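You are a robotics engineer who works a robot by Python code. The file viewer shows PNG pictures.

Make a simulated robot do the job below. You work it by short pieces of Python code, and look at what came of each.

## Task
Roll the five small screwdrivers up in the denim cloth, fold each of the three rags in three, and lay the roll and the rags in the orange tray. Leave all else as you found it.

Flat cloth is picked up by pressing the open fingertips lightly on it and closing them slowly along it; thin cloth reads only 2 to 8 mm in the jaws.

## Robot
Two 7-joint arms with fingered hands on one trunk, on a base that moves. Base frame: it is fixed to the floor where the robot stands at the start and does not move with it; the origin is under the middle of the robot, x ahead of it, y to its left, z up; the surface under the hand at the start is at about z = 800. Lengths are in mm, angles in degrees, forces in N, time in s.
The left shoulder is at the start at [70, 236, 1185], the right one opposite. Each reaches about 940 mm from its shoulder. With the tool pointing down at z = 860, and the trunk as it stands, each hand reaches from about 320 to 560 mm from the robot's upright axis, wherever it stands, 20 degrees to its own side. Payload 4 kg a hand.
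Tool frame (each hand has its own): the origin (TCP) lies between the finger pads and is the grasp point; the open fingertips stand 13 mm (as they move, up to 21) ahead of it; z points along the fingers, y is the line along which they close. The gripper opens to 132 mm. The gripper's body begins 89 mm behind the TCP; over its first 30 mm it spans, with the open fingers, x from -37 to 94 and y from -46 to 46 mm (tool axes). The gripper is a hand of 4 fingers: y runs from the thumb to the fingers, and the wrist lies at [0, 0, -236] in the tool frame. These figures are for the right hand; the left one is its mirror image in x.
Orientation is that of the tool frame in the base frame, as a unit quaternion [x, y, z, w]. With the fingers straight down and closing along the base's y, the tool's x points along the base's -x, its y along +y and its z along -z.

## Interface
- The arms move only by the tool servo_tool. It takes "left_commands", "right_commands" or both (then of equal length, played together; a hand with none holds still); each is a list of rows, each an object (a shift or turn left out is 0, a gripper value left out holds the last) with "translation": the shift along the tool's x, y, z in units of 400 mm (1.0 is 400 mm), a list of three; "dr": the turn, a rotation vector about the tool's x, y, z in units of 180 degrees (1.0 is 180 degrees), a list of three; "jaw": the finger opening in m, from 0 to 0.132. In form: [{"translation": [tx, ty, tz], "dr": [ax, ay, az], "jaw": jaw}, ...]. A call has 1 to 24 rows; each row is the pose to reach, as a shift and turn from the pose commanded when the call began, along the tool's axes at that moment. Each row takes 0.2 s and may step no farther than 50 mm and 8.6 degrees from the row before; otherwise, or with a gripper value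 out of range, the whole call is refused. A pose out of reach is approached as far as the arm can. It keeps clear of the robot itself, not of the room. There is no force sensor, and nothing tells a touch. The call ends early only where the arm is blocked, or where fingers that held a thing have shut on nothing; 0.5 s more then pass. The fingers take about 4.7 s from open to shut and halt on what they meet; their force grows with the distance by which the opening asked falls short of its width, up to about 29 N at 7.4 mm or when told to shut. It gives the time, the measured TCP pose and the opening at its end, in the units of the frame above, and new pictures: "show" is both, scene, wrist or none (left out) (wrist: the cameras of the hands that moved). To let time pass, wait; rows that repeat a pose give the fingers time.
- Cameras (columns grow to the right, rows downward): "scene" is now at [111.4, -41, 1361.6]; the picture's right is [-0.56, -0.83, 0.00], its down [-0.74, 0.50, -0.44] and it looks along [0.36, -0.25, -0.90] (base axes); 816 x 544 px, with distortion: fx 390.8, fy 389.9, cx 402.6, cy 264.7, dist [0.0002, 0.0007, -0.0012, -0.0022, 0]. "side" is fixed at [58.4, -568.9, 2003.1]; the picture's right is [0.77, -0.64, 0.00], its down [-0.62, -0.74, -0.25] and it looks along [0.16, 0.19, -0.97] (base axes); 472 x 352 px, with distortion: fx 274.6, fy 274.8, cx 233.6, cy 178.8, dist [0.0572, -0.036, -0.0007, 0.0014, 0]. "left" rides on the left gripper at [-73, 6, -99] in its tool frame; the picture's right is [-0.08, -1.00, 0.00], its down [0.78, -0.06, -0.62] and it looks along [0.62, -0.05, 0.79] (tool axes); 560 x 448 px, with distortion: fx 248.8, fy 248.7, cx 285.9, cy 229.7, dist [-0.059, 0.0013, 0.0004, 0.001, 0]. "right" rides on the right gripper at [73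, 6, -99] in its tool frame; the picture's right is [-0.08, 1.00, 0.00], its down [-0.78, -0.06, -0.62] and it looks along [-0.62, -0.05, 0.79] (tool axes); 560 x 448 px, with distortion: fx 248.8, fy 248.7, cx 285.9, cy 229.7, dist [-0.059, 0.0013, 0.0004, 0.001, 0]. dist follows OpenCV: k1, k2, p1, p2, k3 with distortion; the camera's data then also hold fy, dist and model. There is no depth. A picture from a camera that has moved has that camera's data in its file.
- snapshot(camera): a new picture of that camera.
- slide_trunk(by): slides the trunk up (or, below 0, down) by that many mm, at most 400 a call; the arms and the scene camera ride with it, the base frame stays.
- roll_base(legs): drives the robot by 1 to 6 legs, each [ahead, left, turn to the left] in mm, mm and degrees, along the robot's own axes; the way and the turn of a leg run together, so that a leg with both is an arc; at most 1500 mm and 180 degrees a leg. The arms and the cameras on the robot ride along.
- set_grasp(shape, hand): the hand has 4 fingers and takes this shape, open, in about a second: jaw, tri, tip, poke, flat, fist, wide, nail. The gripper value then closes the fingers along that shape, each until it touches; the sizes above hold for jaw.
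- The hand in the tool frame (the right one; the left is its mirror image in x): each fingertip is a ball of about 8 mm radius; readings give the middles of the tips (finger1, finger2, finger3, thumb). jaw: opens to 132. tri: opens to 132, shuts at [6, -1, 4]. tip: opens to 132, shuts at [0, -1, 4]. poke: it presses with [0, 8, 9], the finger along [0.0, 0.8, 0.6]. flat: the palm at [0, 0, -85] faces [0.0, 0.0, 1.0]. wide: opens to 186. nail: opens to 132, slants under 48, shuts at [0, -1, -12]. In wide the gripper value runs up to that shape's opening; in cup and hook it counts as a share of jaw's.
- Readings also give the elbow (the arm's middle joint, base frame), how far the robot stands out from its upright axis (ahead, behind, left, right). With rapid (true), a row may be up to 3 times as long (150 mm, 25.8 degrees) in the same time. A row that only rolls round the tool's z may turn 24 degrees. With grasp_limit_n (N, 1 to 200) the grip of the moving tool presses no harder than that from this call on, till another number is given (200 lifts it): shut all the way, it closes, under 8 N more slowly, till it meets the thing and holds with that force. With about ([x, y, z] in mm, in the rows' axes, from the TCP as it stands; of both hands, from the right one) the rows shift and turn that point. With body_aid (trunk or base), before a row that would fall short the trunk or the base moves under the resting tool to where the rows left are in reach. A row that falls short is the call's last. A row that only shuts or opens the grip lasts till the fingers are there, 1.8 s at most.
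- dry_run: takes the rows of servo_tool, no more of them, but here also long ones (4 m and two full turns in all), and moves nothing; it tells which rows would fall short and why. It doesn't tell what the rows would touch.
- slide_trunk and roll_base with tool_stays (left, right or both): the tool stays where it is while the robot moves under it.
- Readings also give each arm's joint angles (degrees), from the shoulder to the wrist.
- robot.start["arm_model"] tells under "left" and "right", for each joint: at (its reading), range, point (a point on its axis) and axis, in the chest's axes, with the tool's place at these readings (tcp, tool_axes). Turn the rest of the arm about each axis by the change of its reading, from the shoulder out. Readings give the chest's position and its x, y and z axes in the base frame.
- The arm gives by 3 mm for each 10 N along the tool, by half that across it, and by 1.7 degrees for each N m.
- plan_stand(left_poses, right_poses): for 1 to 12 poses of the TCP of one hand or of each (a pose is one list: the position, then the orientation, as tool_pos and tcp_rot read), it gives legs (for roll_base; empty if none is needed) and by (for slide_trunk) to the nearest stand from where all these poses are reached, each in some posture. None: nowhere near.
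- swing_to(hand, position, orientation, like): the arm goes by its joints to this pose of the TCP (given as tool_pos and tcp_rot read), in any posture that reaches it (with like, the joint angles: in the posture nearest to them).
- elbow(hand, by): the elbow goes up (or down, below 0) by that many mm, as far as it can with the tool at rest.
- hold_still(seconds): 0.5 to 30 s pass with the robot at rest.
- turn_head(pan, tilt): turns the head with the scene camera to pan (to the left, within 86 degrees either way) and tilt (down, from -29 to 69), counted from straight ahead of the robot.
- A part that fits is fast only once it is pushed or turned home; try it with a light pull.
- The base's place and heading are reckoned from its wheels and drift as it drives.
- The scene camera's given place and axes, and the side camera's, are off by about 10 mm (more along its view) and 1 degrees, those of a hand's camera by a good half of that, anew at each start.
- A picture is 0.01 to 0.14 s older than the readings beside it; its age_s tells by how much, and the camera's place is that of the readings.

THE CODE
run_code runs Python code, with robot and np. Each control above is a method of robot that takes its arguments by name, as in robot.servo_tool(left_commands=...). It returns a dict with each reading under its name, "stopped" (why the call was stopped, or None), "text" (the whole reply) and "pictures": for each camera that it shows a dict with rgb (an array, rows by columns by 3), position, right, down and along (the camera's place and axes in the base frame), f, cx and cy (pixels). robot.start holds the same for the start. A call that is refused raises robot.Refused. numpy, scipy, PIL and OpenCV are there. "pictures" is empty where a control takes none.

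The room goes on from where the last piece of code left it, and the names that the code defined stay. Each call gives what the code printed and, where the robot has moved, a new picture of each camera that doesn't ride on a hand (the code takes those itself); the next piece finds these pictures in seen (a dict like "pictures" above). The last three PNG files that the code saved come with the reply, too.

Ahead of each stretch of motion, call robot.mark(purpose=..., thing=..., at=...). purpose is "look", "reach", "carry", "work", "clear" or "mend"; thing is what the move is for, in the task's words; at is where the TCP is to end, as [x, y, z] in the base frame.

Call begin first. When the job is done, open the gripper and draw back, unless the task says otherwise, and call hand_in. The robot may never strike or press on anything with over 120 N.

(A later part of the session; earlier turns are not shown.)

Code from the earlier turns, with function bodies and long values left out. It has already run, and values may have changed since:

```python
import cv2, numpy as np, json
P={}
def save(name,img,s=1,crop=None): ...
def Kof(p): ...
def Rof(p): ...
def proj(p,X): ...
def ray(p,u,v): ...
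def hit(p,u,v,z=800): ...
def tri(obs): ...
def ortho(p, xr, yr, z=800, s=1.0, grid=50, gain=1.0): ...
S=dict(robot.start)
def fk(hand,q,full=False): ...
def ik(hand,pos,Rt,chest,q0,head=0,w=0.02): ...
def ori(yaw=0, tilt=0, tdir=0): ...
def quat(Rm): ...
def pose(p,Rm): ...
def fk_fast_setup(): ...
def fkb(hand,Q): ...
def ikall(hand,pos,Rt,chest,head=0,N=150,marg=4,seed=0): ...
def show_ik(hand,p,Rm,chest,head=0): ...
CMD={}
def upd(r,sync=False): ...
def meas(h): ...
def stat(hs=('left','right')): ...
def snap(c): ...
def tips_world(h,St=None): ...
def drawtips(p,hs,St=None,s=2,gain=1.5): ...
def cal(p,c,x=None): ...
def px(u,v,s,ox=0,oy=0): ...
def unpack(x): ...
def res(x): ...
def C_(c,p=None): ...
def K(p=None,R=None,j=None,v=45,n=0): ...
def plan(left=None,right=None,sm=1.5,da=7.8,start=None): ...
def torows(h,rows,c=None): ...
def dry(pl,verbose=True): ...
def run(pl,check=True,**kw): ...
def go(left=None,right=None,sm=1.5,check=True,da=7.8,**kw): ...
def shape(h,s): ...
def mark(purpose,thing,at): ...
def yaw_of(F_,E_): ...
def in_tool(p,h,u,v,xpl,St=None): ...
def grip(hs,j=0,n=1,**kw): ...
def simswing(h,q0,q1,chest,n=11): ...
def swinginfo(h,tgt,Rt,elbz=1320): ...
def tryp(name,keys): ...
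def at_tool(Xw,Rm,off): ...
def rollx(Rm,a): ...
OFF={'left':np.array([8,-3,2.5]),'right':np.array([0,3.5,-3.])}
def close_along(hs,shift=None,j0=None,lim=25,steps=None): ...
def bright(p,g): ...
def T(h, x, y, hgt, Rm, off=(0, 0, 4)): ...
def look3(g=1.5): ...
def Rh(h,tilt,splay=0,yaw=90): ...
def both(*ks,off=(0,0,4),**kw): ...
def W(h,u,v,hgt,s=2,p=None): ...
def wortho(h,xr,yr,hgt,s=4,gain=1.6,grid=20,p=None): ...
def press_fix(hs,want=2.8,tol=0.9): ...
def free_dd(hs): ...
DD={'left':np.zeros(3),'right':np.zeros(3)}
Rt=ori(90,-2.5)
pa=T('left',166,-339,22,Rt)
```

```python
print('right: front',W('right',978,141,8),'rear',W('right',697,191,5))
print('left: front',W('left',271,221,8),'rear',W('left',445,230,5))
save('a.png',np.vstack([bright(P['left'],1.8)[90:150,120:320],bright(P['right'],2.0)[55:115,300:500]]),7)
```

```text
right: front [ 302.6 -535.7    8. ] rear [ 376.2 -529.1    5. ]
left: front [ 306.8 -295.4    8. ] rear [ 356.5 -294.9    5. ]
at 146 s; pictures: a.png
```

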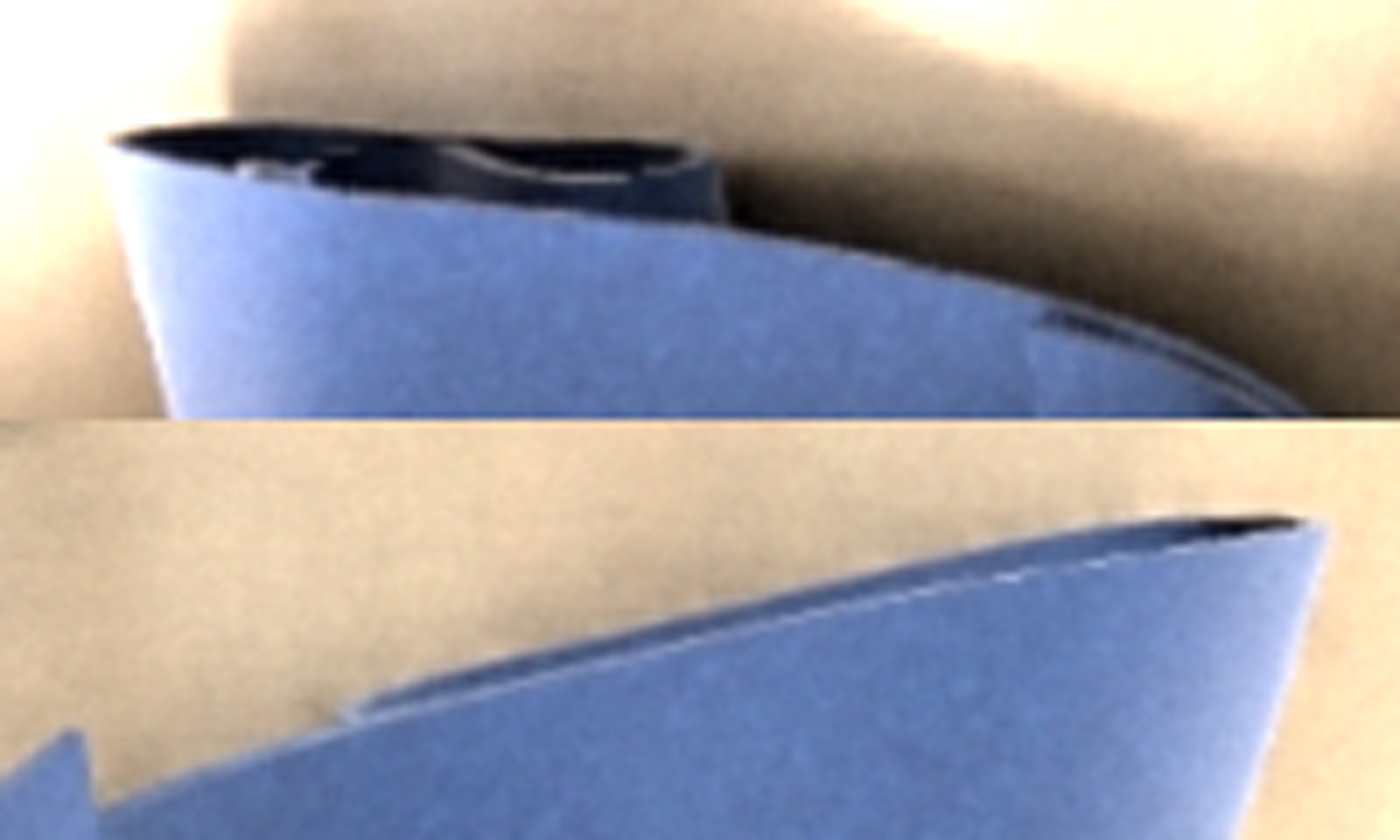

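```python
XS=-5
run(both((434,25,-8,0,9)),grasp_limit_n=16); stat()
snap('right'); snap('left')
save('c.png',np.vstack([bright(P['left'],1.8)[70:170,100:340],bright(P['right'],2.0)[35:135,280:520]]),5)
XS=-2
mark('clear','denim cloth',[350,-474,868])
run(both((445,25,-4,16,12,3),(462,26,0,32,12,3),(484,24,0,44,12,2),(480,52,0,56,18,2),(352,66,0,72,35))); stat()
look3()
```

```text
left pos [ 437.5 -340.8  835.8] d [ 0.3 -0.5  0. ] dang 0.4 open 0.8 q [  92.    7. -118.   57.  -72.   23.  -39.] elb [ 248. -192. 1245.]
right pos [ 439.8 -473.   828.9] d [ 0.2  0.5 -1.1] dang 0.3 open 0.0 q [  93.   -6. -128.   49.  -65.   33.  -32.] elb [ 244. -621. 1245.]
t 147.7 stopped None base [-167.9, -446.7, -0.2] chest [-164.1, -443.8, 1246.6]
left pos [ 357.7 -340.2  876.4] d [ 0.   0.1 -0.4] dang 0.3 open 71.4 q [  99.   22. -113.   97.  -69.    6.  -16.] elb [ 229. -103. 1288.]
right pos [ 354. -474.  870.] d [ 0.  -0.5 -1. ] dang 0.0 open 71.1 q [ 101.   10. -117.   91.  -65.   10.   -9.] elb [ 244. -715. 1297.]
t 151.4 stopped None base [-167.9, -446.7, -0.2] chest [-164.7, -443.8, 1245.9]
at 151 s; pictures: scene, side, c.png, a.png, b.png
```

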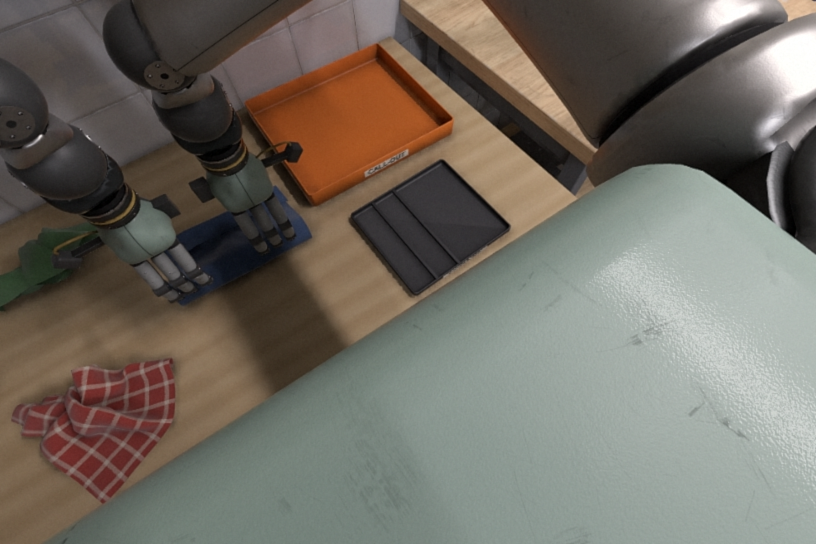

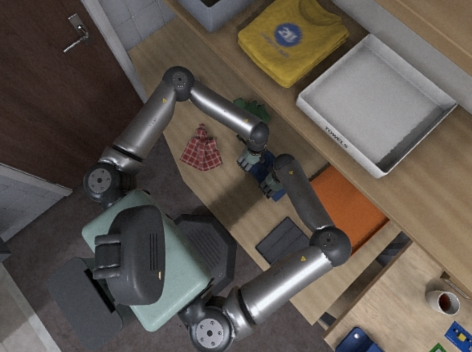

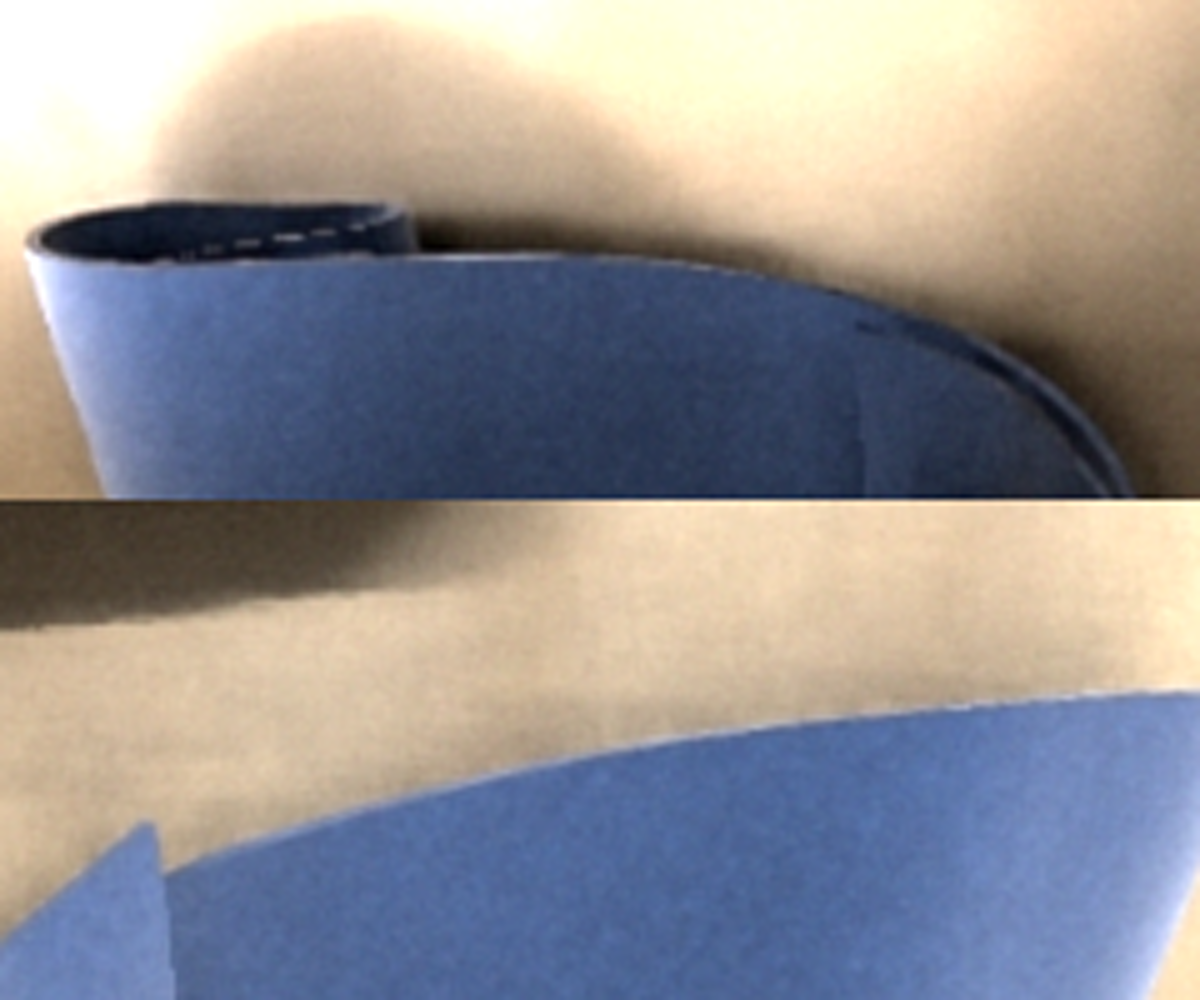

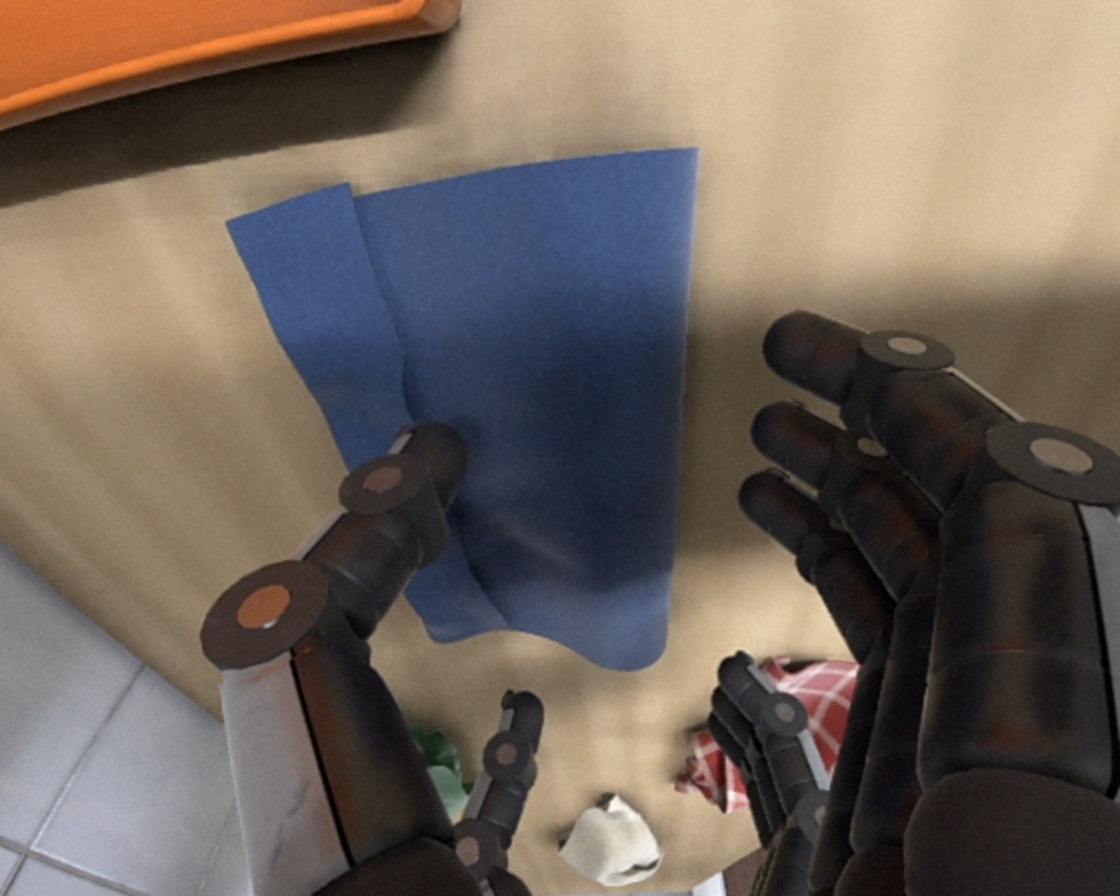

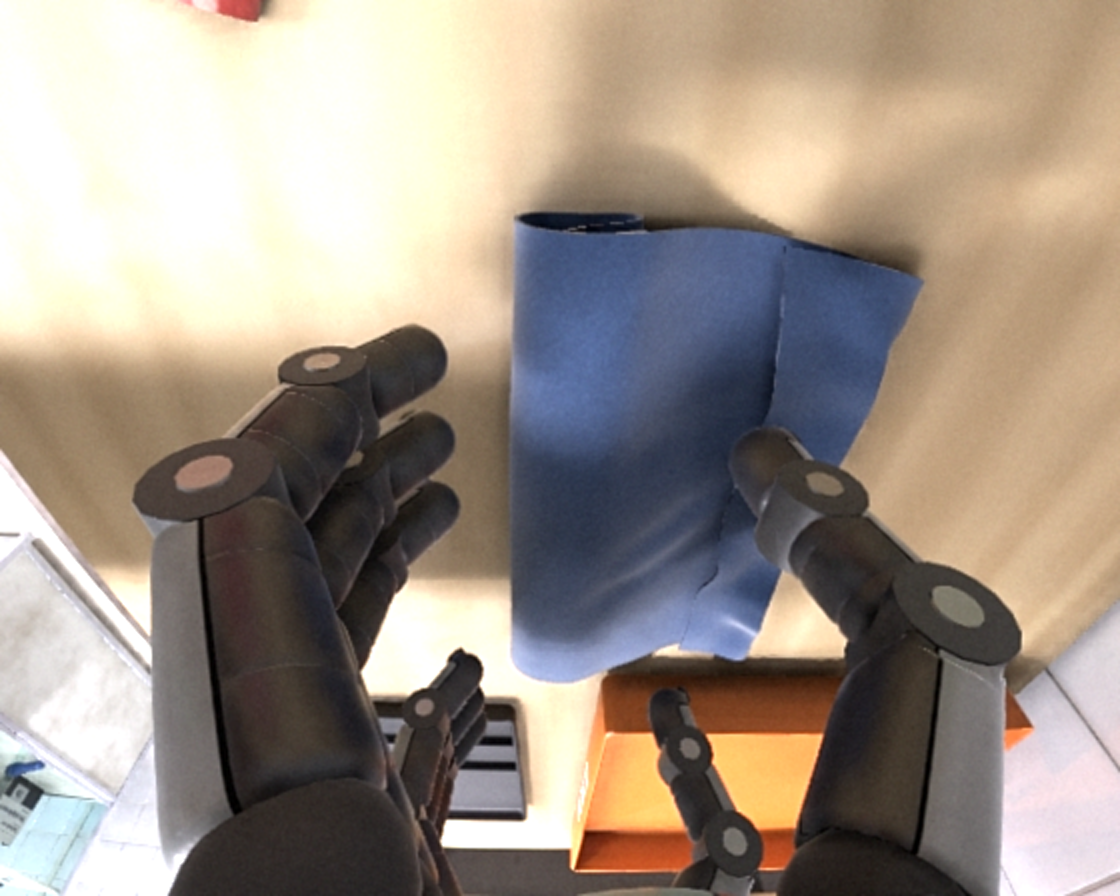

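```python
print('right: front',W('right',697,148,10),W('right',680,450,10),'hem edge',W('right',348,183,3),'end',W('right',226,221,2))
print('left: front',W('left',515,217,10),W('left',511,450,10),'rear',W('left',643,217,5),'hem',W('left',787,238,3),'end',W('left',922,280,2))
for u,v in [(570,652),(615,668),(645,668),(666,640),(520,632)]: 
    d=W('right',u,v,0); p=C_('right'); r_=ray(p,*px(u,v,2)); X=p['position']+r_*((-297+OFF['right'][1])-p['position'][1])/r_[1]; print('left end profile',(X-[0,3.5,801]).round())
for u,v in [(513,660),(535,679),(575,679),(610,668),(650,652),(683,645)]: 
    p=C_('left'); r_=ray(p,*px(u,v,2)); X=p['position']+r_*((-533+OFF['left'][1])-p['position'][1])/r_[1]; print('right end profile',(X-[8,-3,806.5]).round())
save('c.png',np.hstack([wortho('left',(280,480),(-415,-270),10,gain=1.6),wortho('right',(280,480),(-560,-415),10,gain=2)]))
```

```text
right: front [ 323.7 -535.9   10. ] [ 323.9 -432.3   10. ] hem edge [ 424.6 -535.4    3. ] end [ 468.1 -529.5    2. ]
left: front [ 325. -295.   10.] [ 323.1 -381.4   10. ] rear [ 363.4 -293.6    5. ] hem [ 410.3 -296.5    3. ] end [ 461.8 -305.8    2. ]
left end profile [ 379. -297.   15.]
left end profile [ 355. -297.   26.]
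left end profile [ 338. -297.   27.]
left end profile [ 325. -297.   11.]
left end profile [ 409. -297.    1.]
right end profile [ 322. -533.   14.]
right end profile [ 336. -533.   25.]
right end profile [ 359. -533.   24.]
right end profile [ 379. -533.   17.]
right end profile [ 404. -533.    6.]
right end profile [ 425. -533.    0.]
at 151 s; pictures: c.png
```

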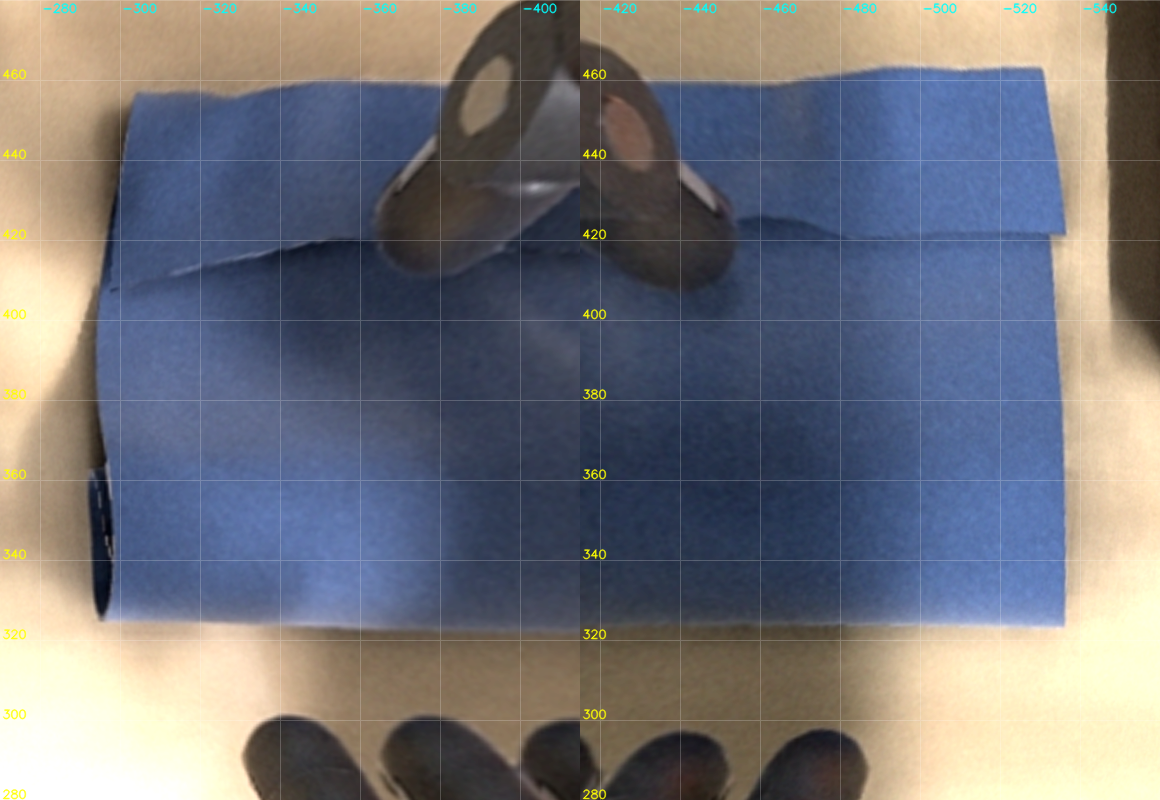

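```python
YL,YR=-345,-478; XS=-3
mark('reach','denim roll',[349,-474,815])
run(both((350,30,-1,68,25),(350,10.5,-1,68,10))); stat()
pl={h:[(CMD[h][0],CMD[h][1],j) for j in js] for h,js in(('left',[58,48,38,30,30]),('right',[58,50,42,34,34]))}
run(pl,check=False,grasp_limit_n=10); stat(); print(S['left_fingertips'],S['right_fingertips'])
look3()
```

```text
left pos [ 354.4 -348.   821.5] d [-0.3  0.3  0.2] dang 0.3 open 67.6 q [  93.   20. -115.   92.  -66.    3.  -18.] elb [ 236. -117. 1253.]
right pos [ 353.  -474.7  814.4] d [-0.1 -0.2 -1.1] dang 0.1 open 67.6 q [  95.    9. -119.   86.  -62.    7.  -12.] elb [ 248. -705. 1260.]
t 152.8 stopped None base [-167.9, -446.7, -0.2] chest [-164.8, -443.9, 1245.9]
left pos [ 354.4 -348.3  821.1] d [-0.3  0.  -0.2] dang 0.3 open 25.8 q [  93.   20. -115.   92.  -66.    3.  -18.] elb [ 236. -117. 1252.]
right pos [ 352.9 -474.7  814.4] d [-0.2 -0.2 -1.1] dang 0.2 open 30.0 q [  95.    9. -119.   86.  -62.    7.  -12.] elb [ 248. -705. 1260.]
t 155.7 stopped None base [-167.9, -446.7, -0.2] chest [-164.8, -443.9, 1245.9]
[[-23.6, 20.2, 5.8], [-0.2, 19.3, 4.0], [23.7, 19.5, 3.8], [0.1, -16.6, 1.3]] [[23.0, 21.3, 5.1], [0.3, 23.6, 4.9], [-22.8, 24.0, 5.2], [-0.7, -20.6, 2.7]]
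at 156 s; pictures: scene, side, a.png, b.png
```

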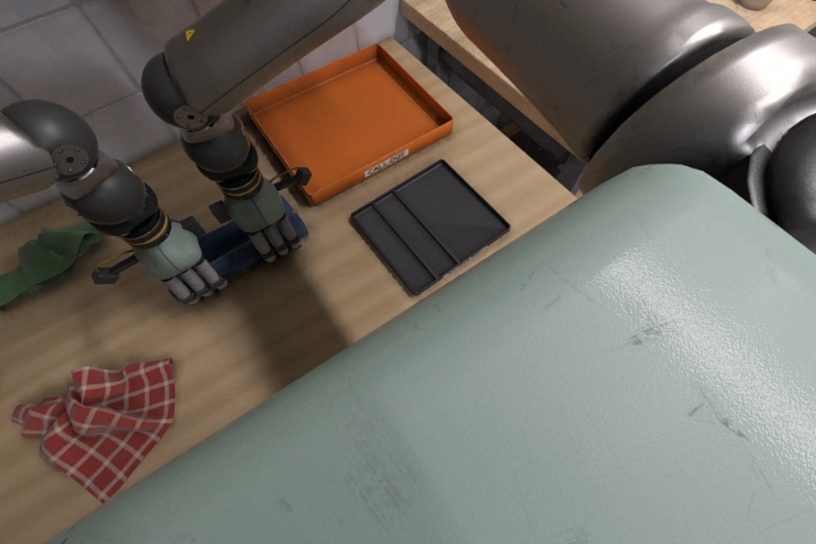

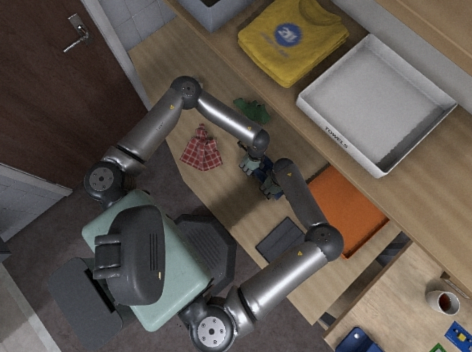

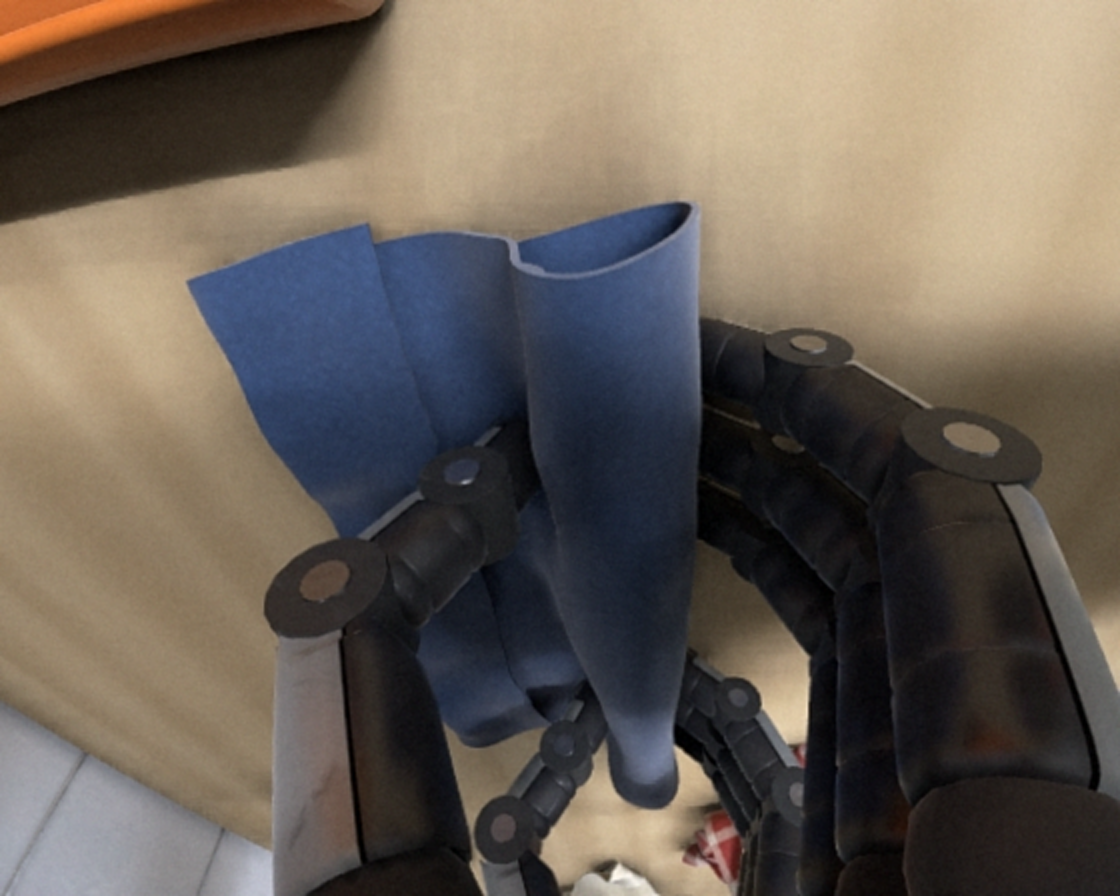

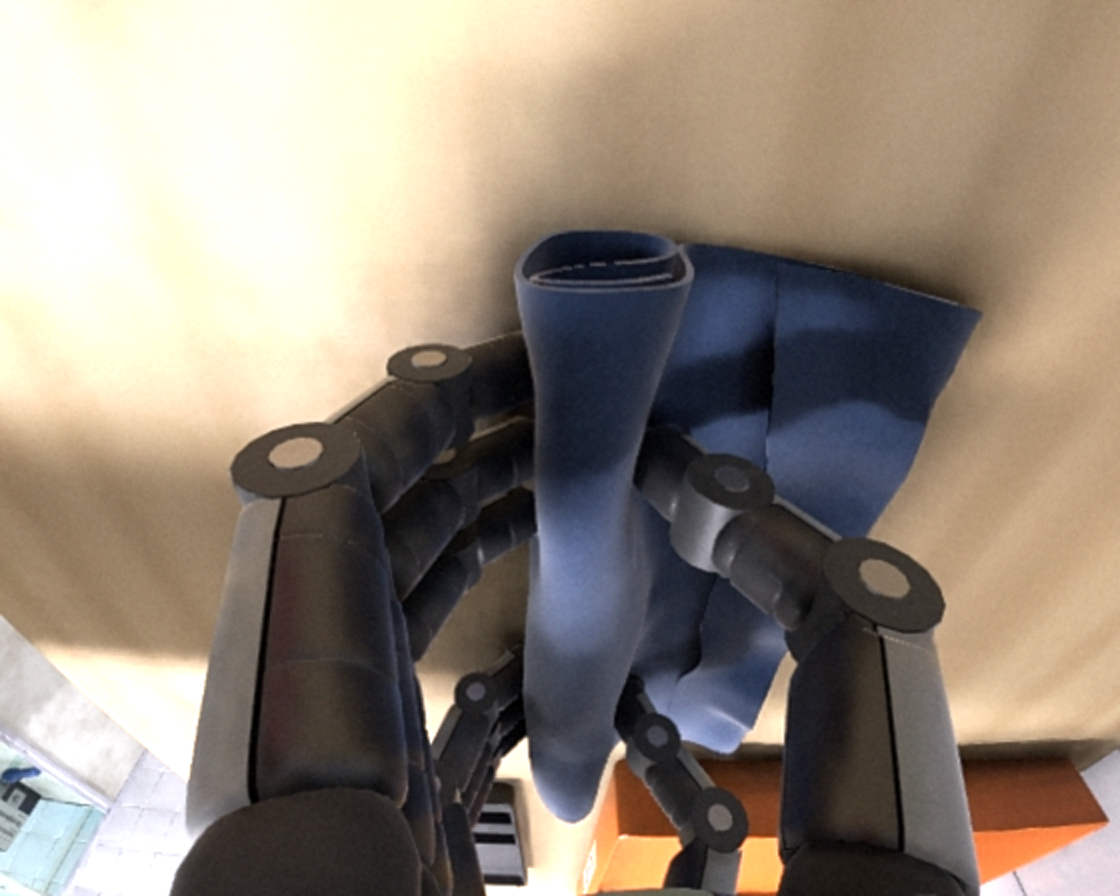

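```python
def both2(*ks,jaws=(30,34),**kw):
    pl=both(*[(k[0],k[1],k[2],0,k[3]) for k in ks],**kw)
    return {h:[(p,Rm,jaws[0] if h=='left' else jaws[1]) for p,Rm,_ in rows] for h,rows in pl.items()}
SPL=0
mark('work','denim roll',[300,-474,950])
run(both2((349,30,0,10),(335,80,5,20),(300,150,14,25),jaws=(28,32))); stat()
look3(); save('c.png',bright(P['scene'],1.8),4,(100,150,400,400))
```

```text
left pos [ 304.3 -347.4  960.2] d [ 0.6  0.9 -0.5] dang 0.4 open 27.4 q [ 112.   26. -111.  124.  -71.   -4.    5.] elb [ 204.  -80. 1357.]
right pos [ 302.3 -474.5  953.8] d [ 0.3  0.  -1.1] dang 0.3 open 31.5 q [ 111.   15. -110.  117.  -71.   -3.   11.] elb [ 225. -740. 1357.]
t 158.6 stopped None base [-167.9, -446.7, -0.2] chest [-165.2, -443.6, 1245.8]
at 159 s; pictures: scene, side, a.png, b.png, c.png
```

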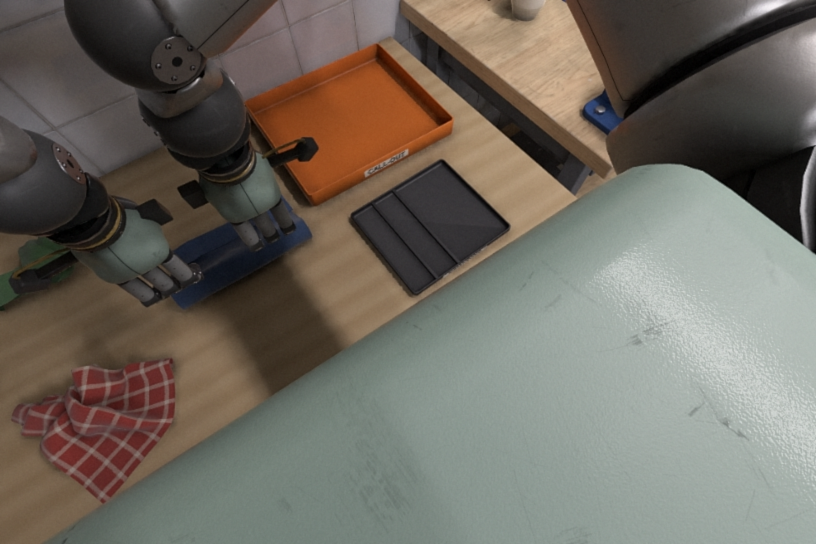

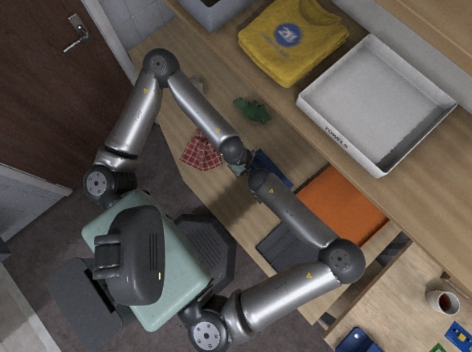

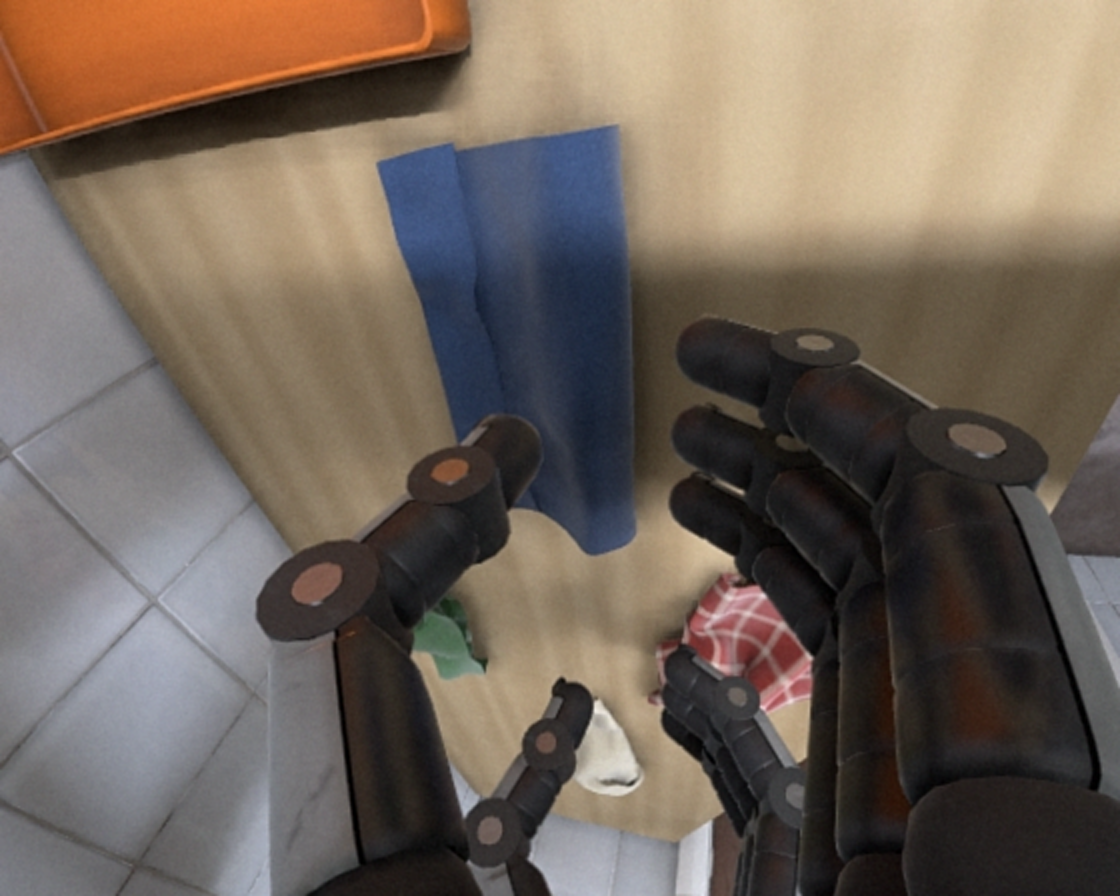

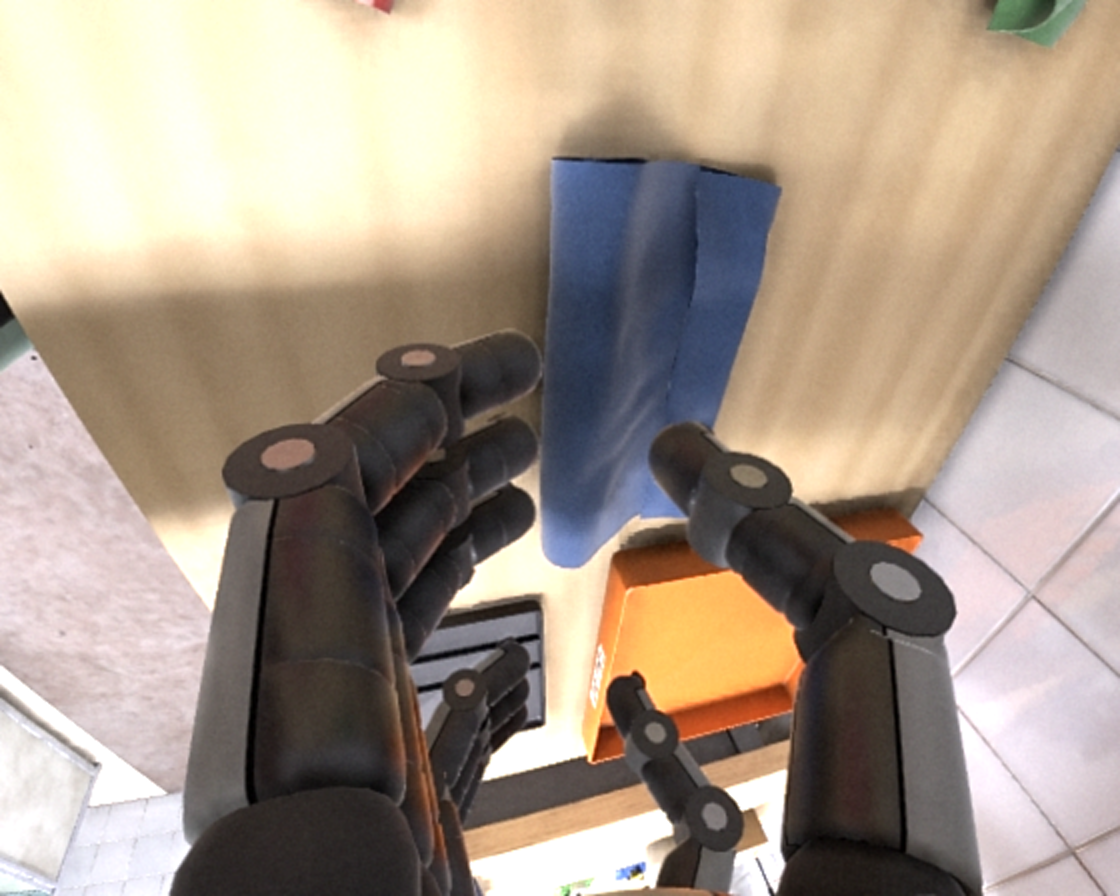

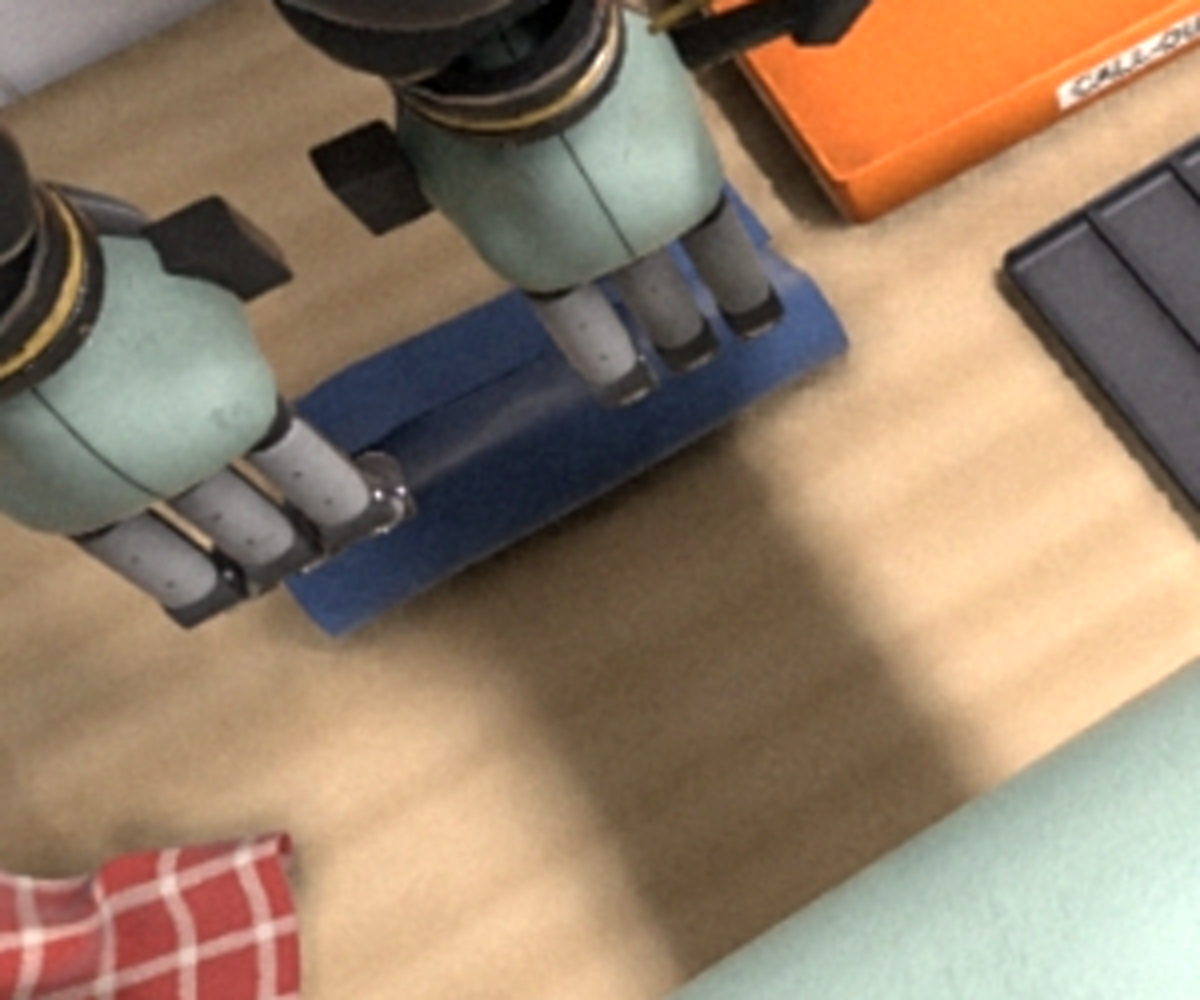

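```python
print('right: front',W('right',618,126,10),W('right',632,330,10),'hem edge',W('right',452,143,3),'end',W('right',377,161,2))
print('left: front',W('left',552,158,10),W('left',545,350,10),'rear',W('left',645,160,5),'hem',W('left',700,168,3),'end',W('left',781,186,2))
save('c.png',np.hstack([wortho('left',(280,480),(-415,-270),10,gain=1.6),wortho('right',(280,480),(-560,-415),10,gain=2)]))
```

```text
right: front [ 322.5 -536.3   10. ] [ 318.5 -446.4   10. ] hem edge [ 401.3 -534.7    3. ] end [ 444.1 -530.3    2. ]
left: front [ 314.3 -296.    10. ] [ 314.6 -385.9   10. ] rear [ 358.5 -295.7    5. ] hem [ 387.7 -298.     3. ] end [ 435.2 -303.9    2. ]
at 159 s; pictures: c.png
```

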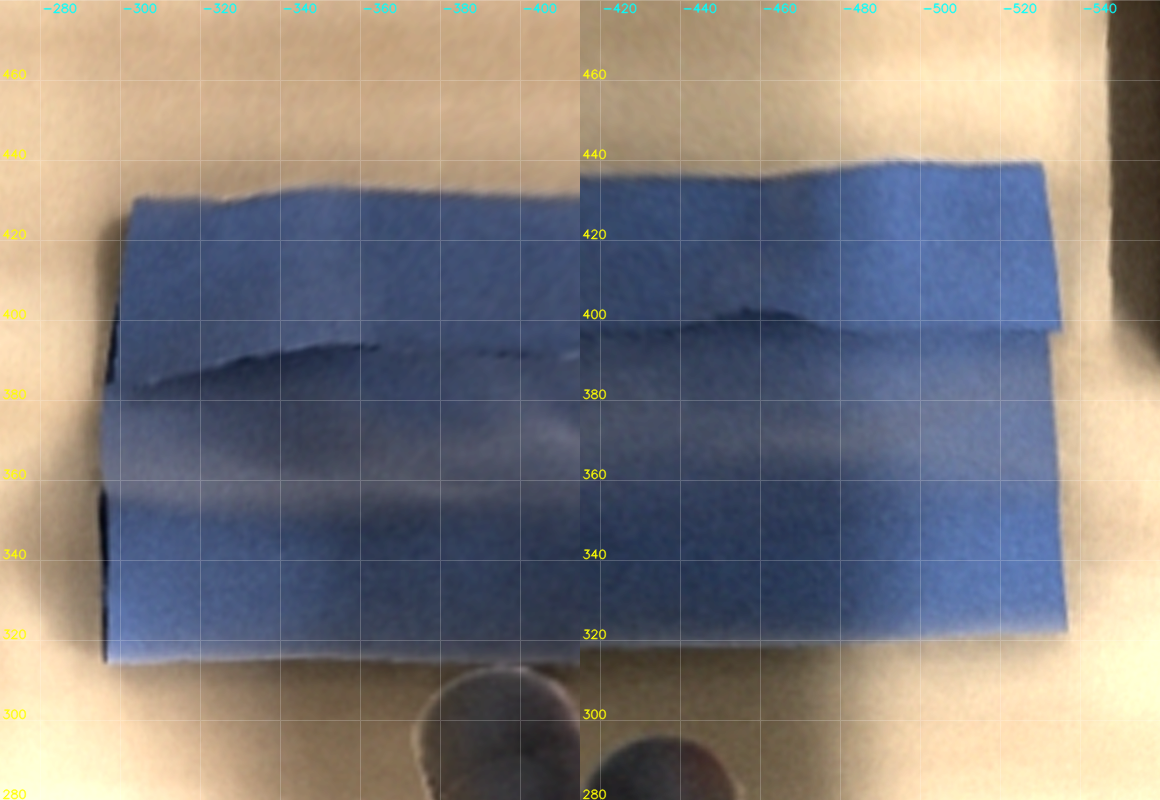

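```python
XS=-4.5
mark('mend','denim roll',[348,-474,813])
run(both((343,55,-1,58,35),(343,28,-1,58,20),(343,8.6,-1,58,9))); stat()
pl={h:[(CMD[h][0],CMD[h][1],j) for j in [48,38,28,18,6,6]] for h in('left','right')}
run(pl,check=False,grasp_limit_n=14); stat(); print(S['left_fingertips'],S['right_fingertips'])
mark('work','denim roll',[340,-474,860])
run(both((343,28,0,6,9),(338,55,3,6,14))); stat()
look3()
```

```text
left pos [ 346.3 -347.9  819.1] d [ 0.1  0.4 -0.3] dang 0.4 open 57.0 q [  96.   19. -119.   94.  -62.    4.  -15.] elb [ 237. -121. 1264.]
right pos [ 347.4 -474.5  813.2] d [-0.2  0.  -0.4] dang 0.3 open 57.0 q [  95.    9. -119.   88.  -62.    6.  -11.] elb [ 248. -707. 1259.]
t 160.5 stopped None base [-167.9, -446.7, -0.2] chest [-164.7, -443.9, 1244.1]
left pos [ 346.1 -348.2  819. ] d [-0.1  0.1 -0.4] dang 0.4 open 16.0 q [  96.   19. -119.   94.  -62.    4.  -15.] elb [ 237. -121. 1264.]
right pos [ 347.6 -474.6  813.6] d [ 0.  -0.1  0. ] dang 0.3 open 20.5 q [  95.    9. -119.   88.  -62.    7.  -11.] elb [ 248. -707. 1259.]
t 163.7 stopped None base [-167.9, -446.7, -0.2] chest [-164.6, -444.0, 1244.0]
[[-23.8, 11.4, 3.1], [-0.2, 11.5, 2.7], [23.2, 13.6, 4.4], [0.3, -9.0, -0.2]] [[22.0, 17.2, 4.1], [-0.1, 17.5, 5.0], [-23.3, 17.3, 5.3], [0.7, -15.4, 2.2]]
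left pos [ 341.  -347.9  865.8] d [0.  0.4 0. ] dang 0.1 open 6.8 q [ 101.   22. -117.  102.  -65.    2.  -11.] elb [ 229. -105. 1293.]
right pos [ 342.  -474.9  858.5] d [-0.3 -0.4 -1.5] dang 0.5 open 13.3 q [ 100.   12. -116.   96.  -65.    4.   -6.] elb [ 244. -722. 1289.]
t 165.5 stopped None base [-167.9, -446.7, -0.2] chest [-164.2, -444.1, 1244.0]
at 166 s; pictures: scene, side, a.png, b.png
```

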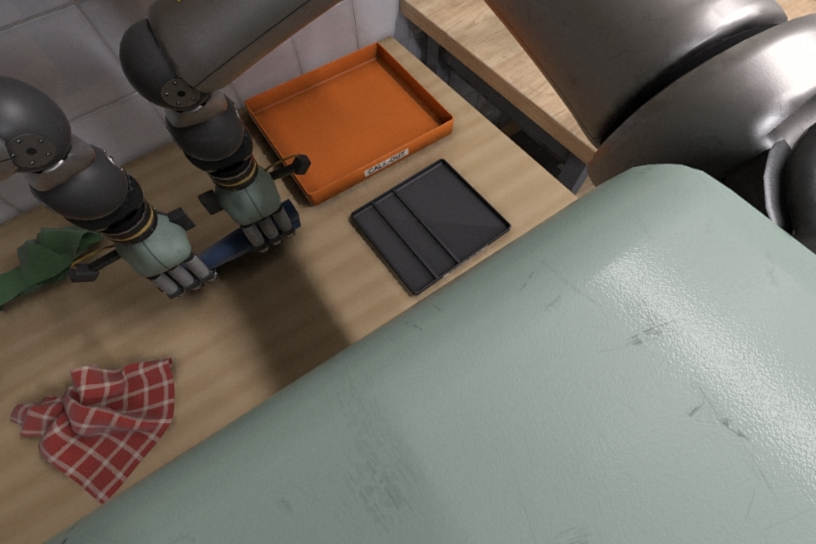

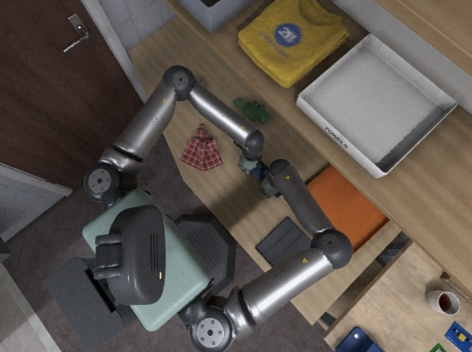

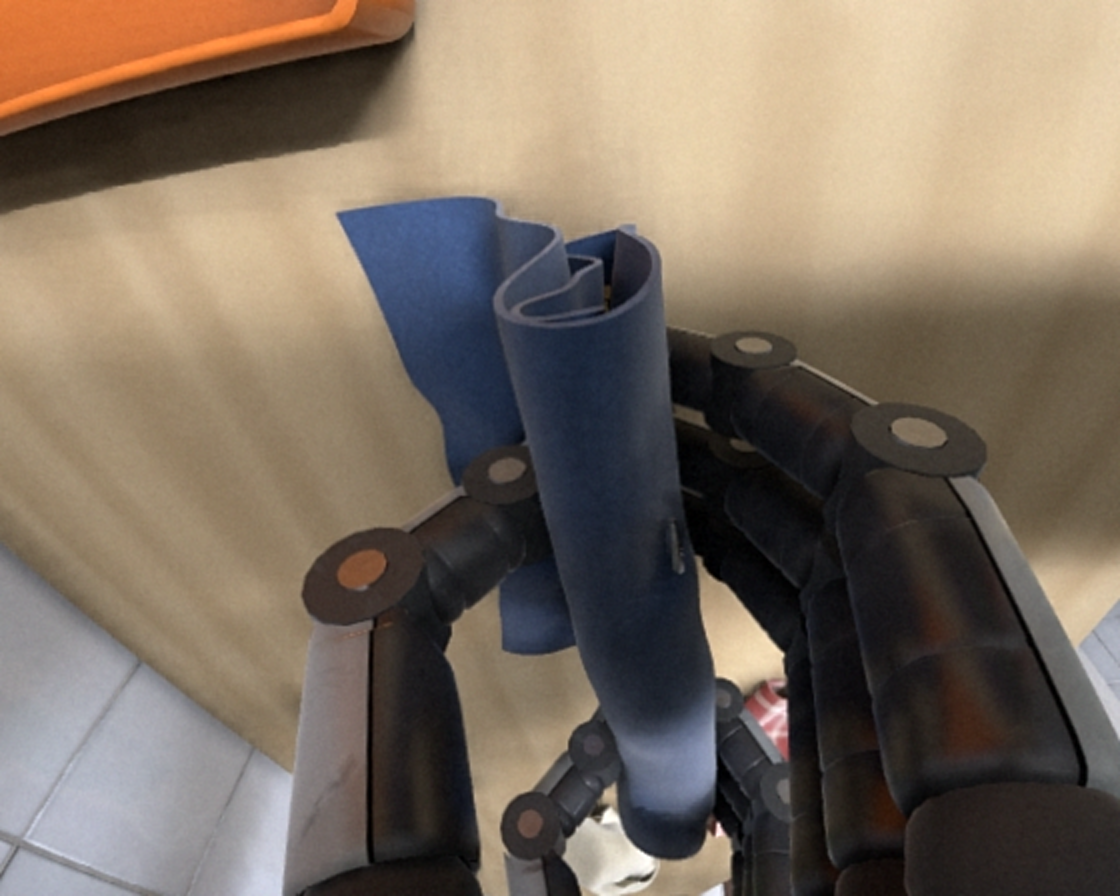

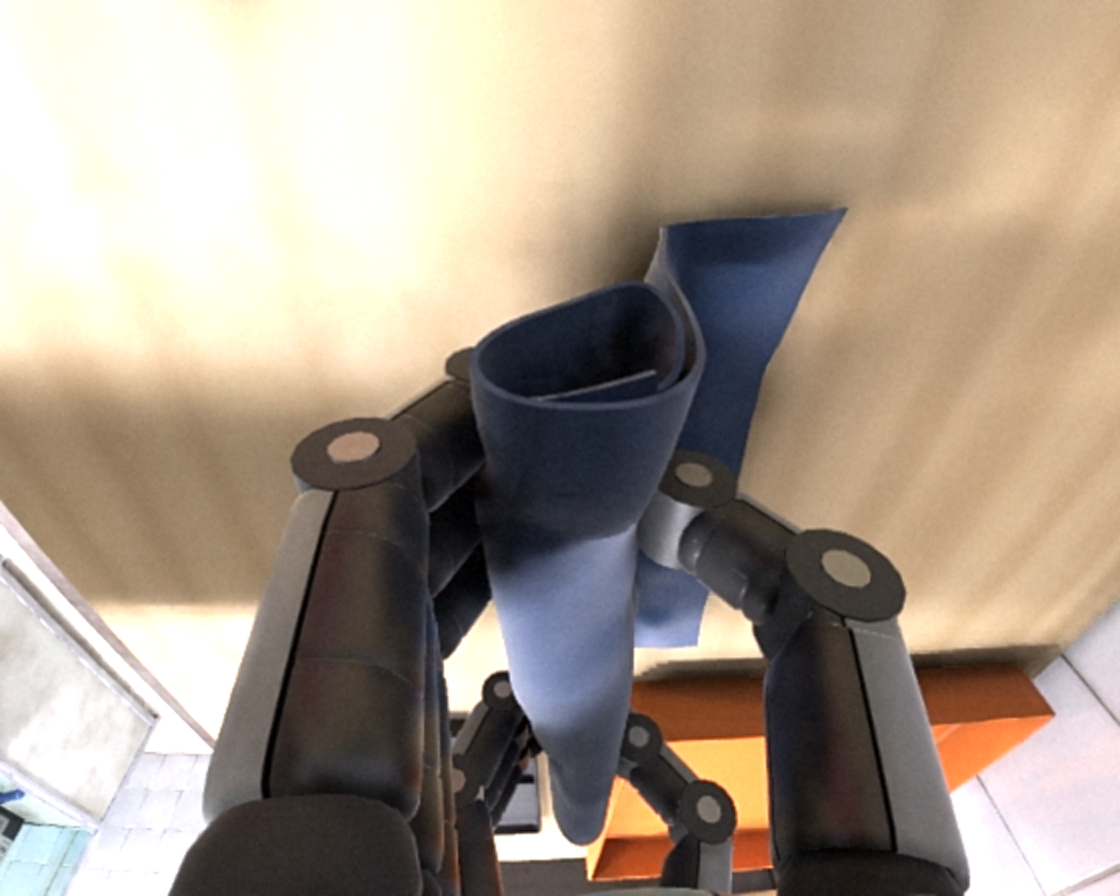

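```python
snap('right'); snap('left'); snap('scene')
save('a.png',bright(P['right'],2.5),8,(290,230,390,320))
save('b.png',bright(P['right'],2.5),8,(230,90,350,180))
save('c.png',bright(P['scene'],2.2),7,(150,180,330,310))
print(S['left_fingertips'],S['right_fingertips'])
```

```text
[[-22.4, 6.2, 3.4], [0.7, 11.5, 4.5], [22.1, 9.9, 3.8], [-0.7, -7.9, 1.5]] [[23.6, 11.0, 4.3], [0.8, 13.2, 4.3], [-23.7, 14.7, 5.1], [0.1, -9.7, 0.5]]
at 166 s; pictures: a.png, b.png, c.png
```

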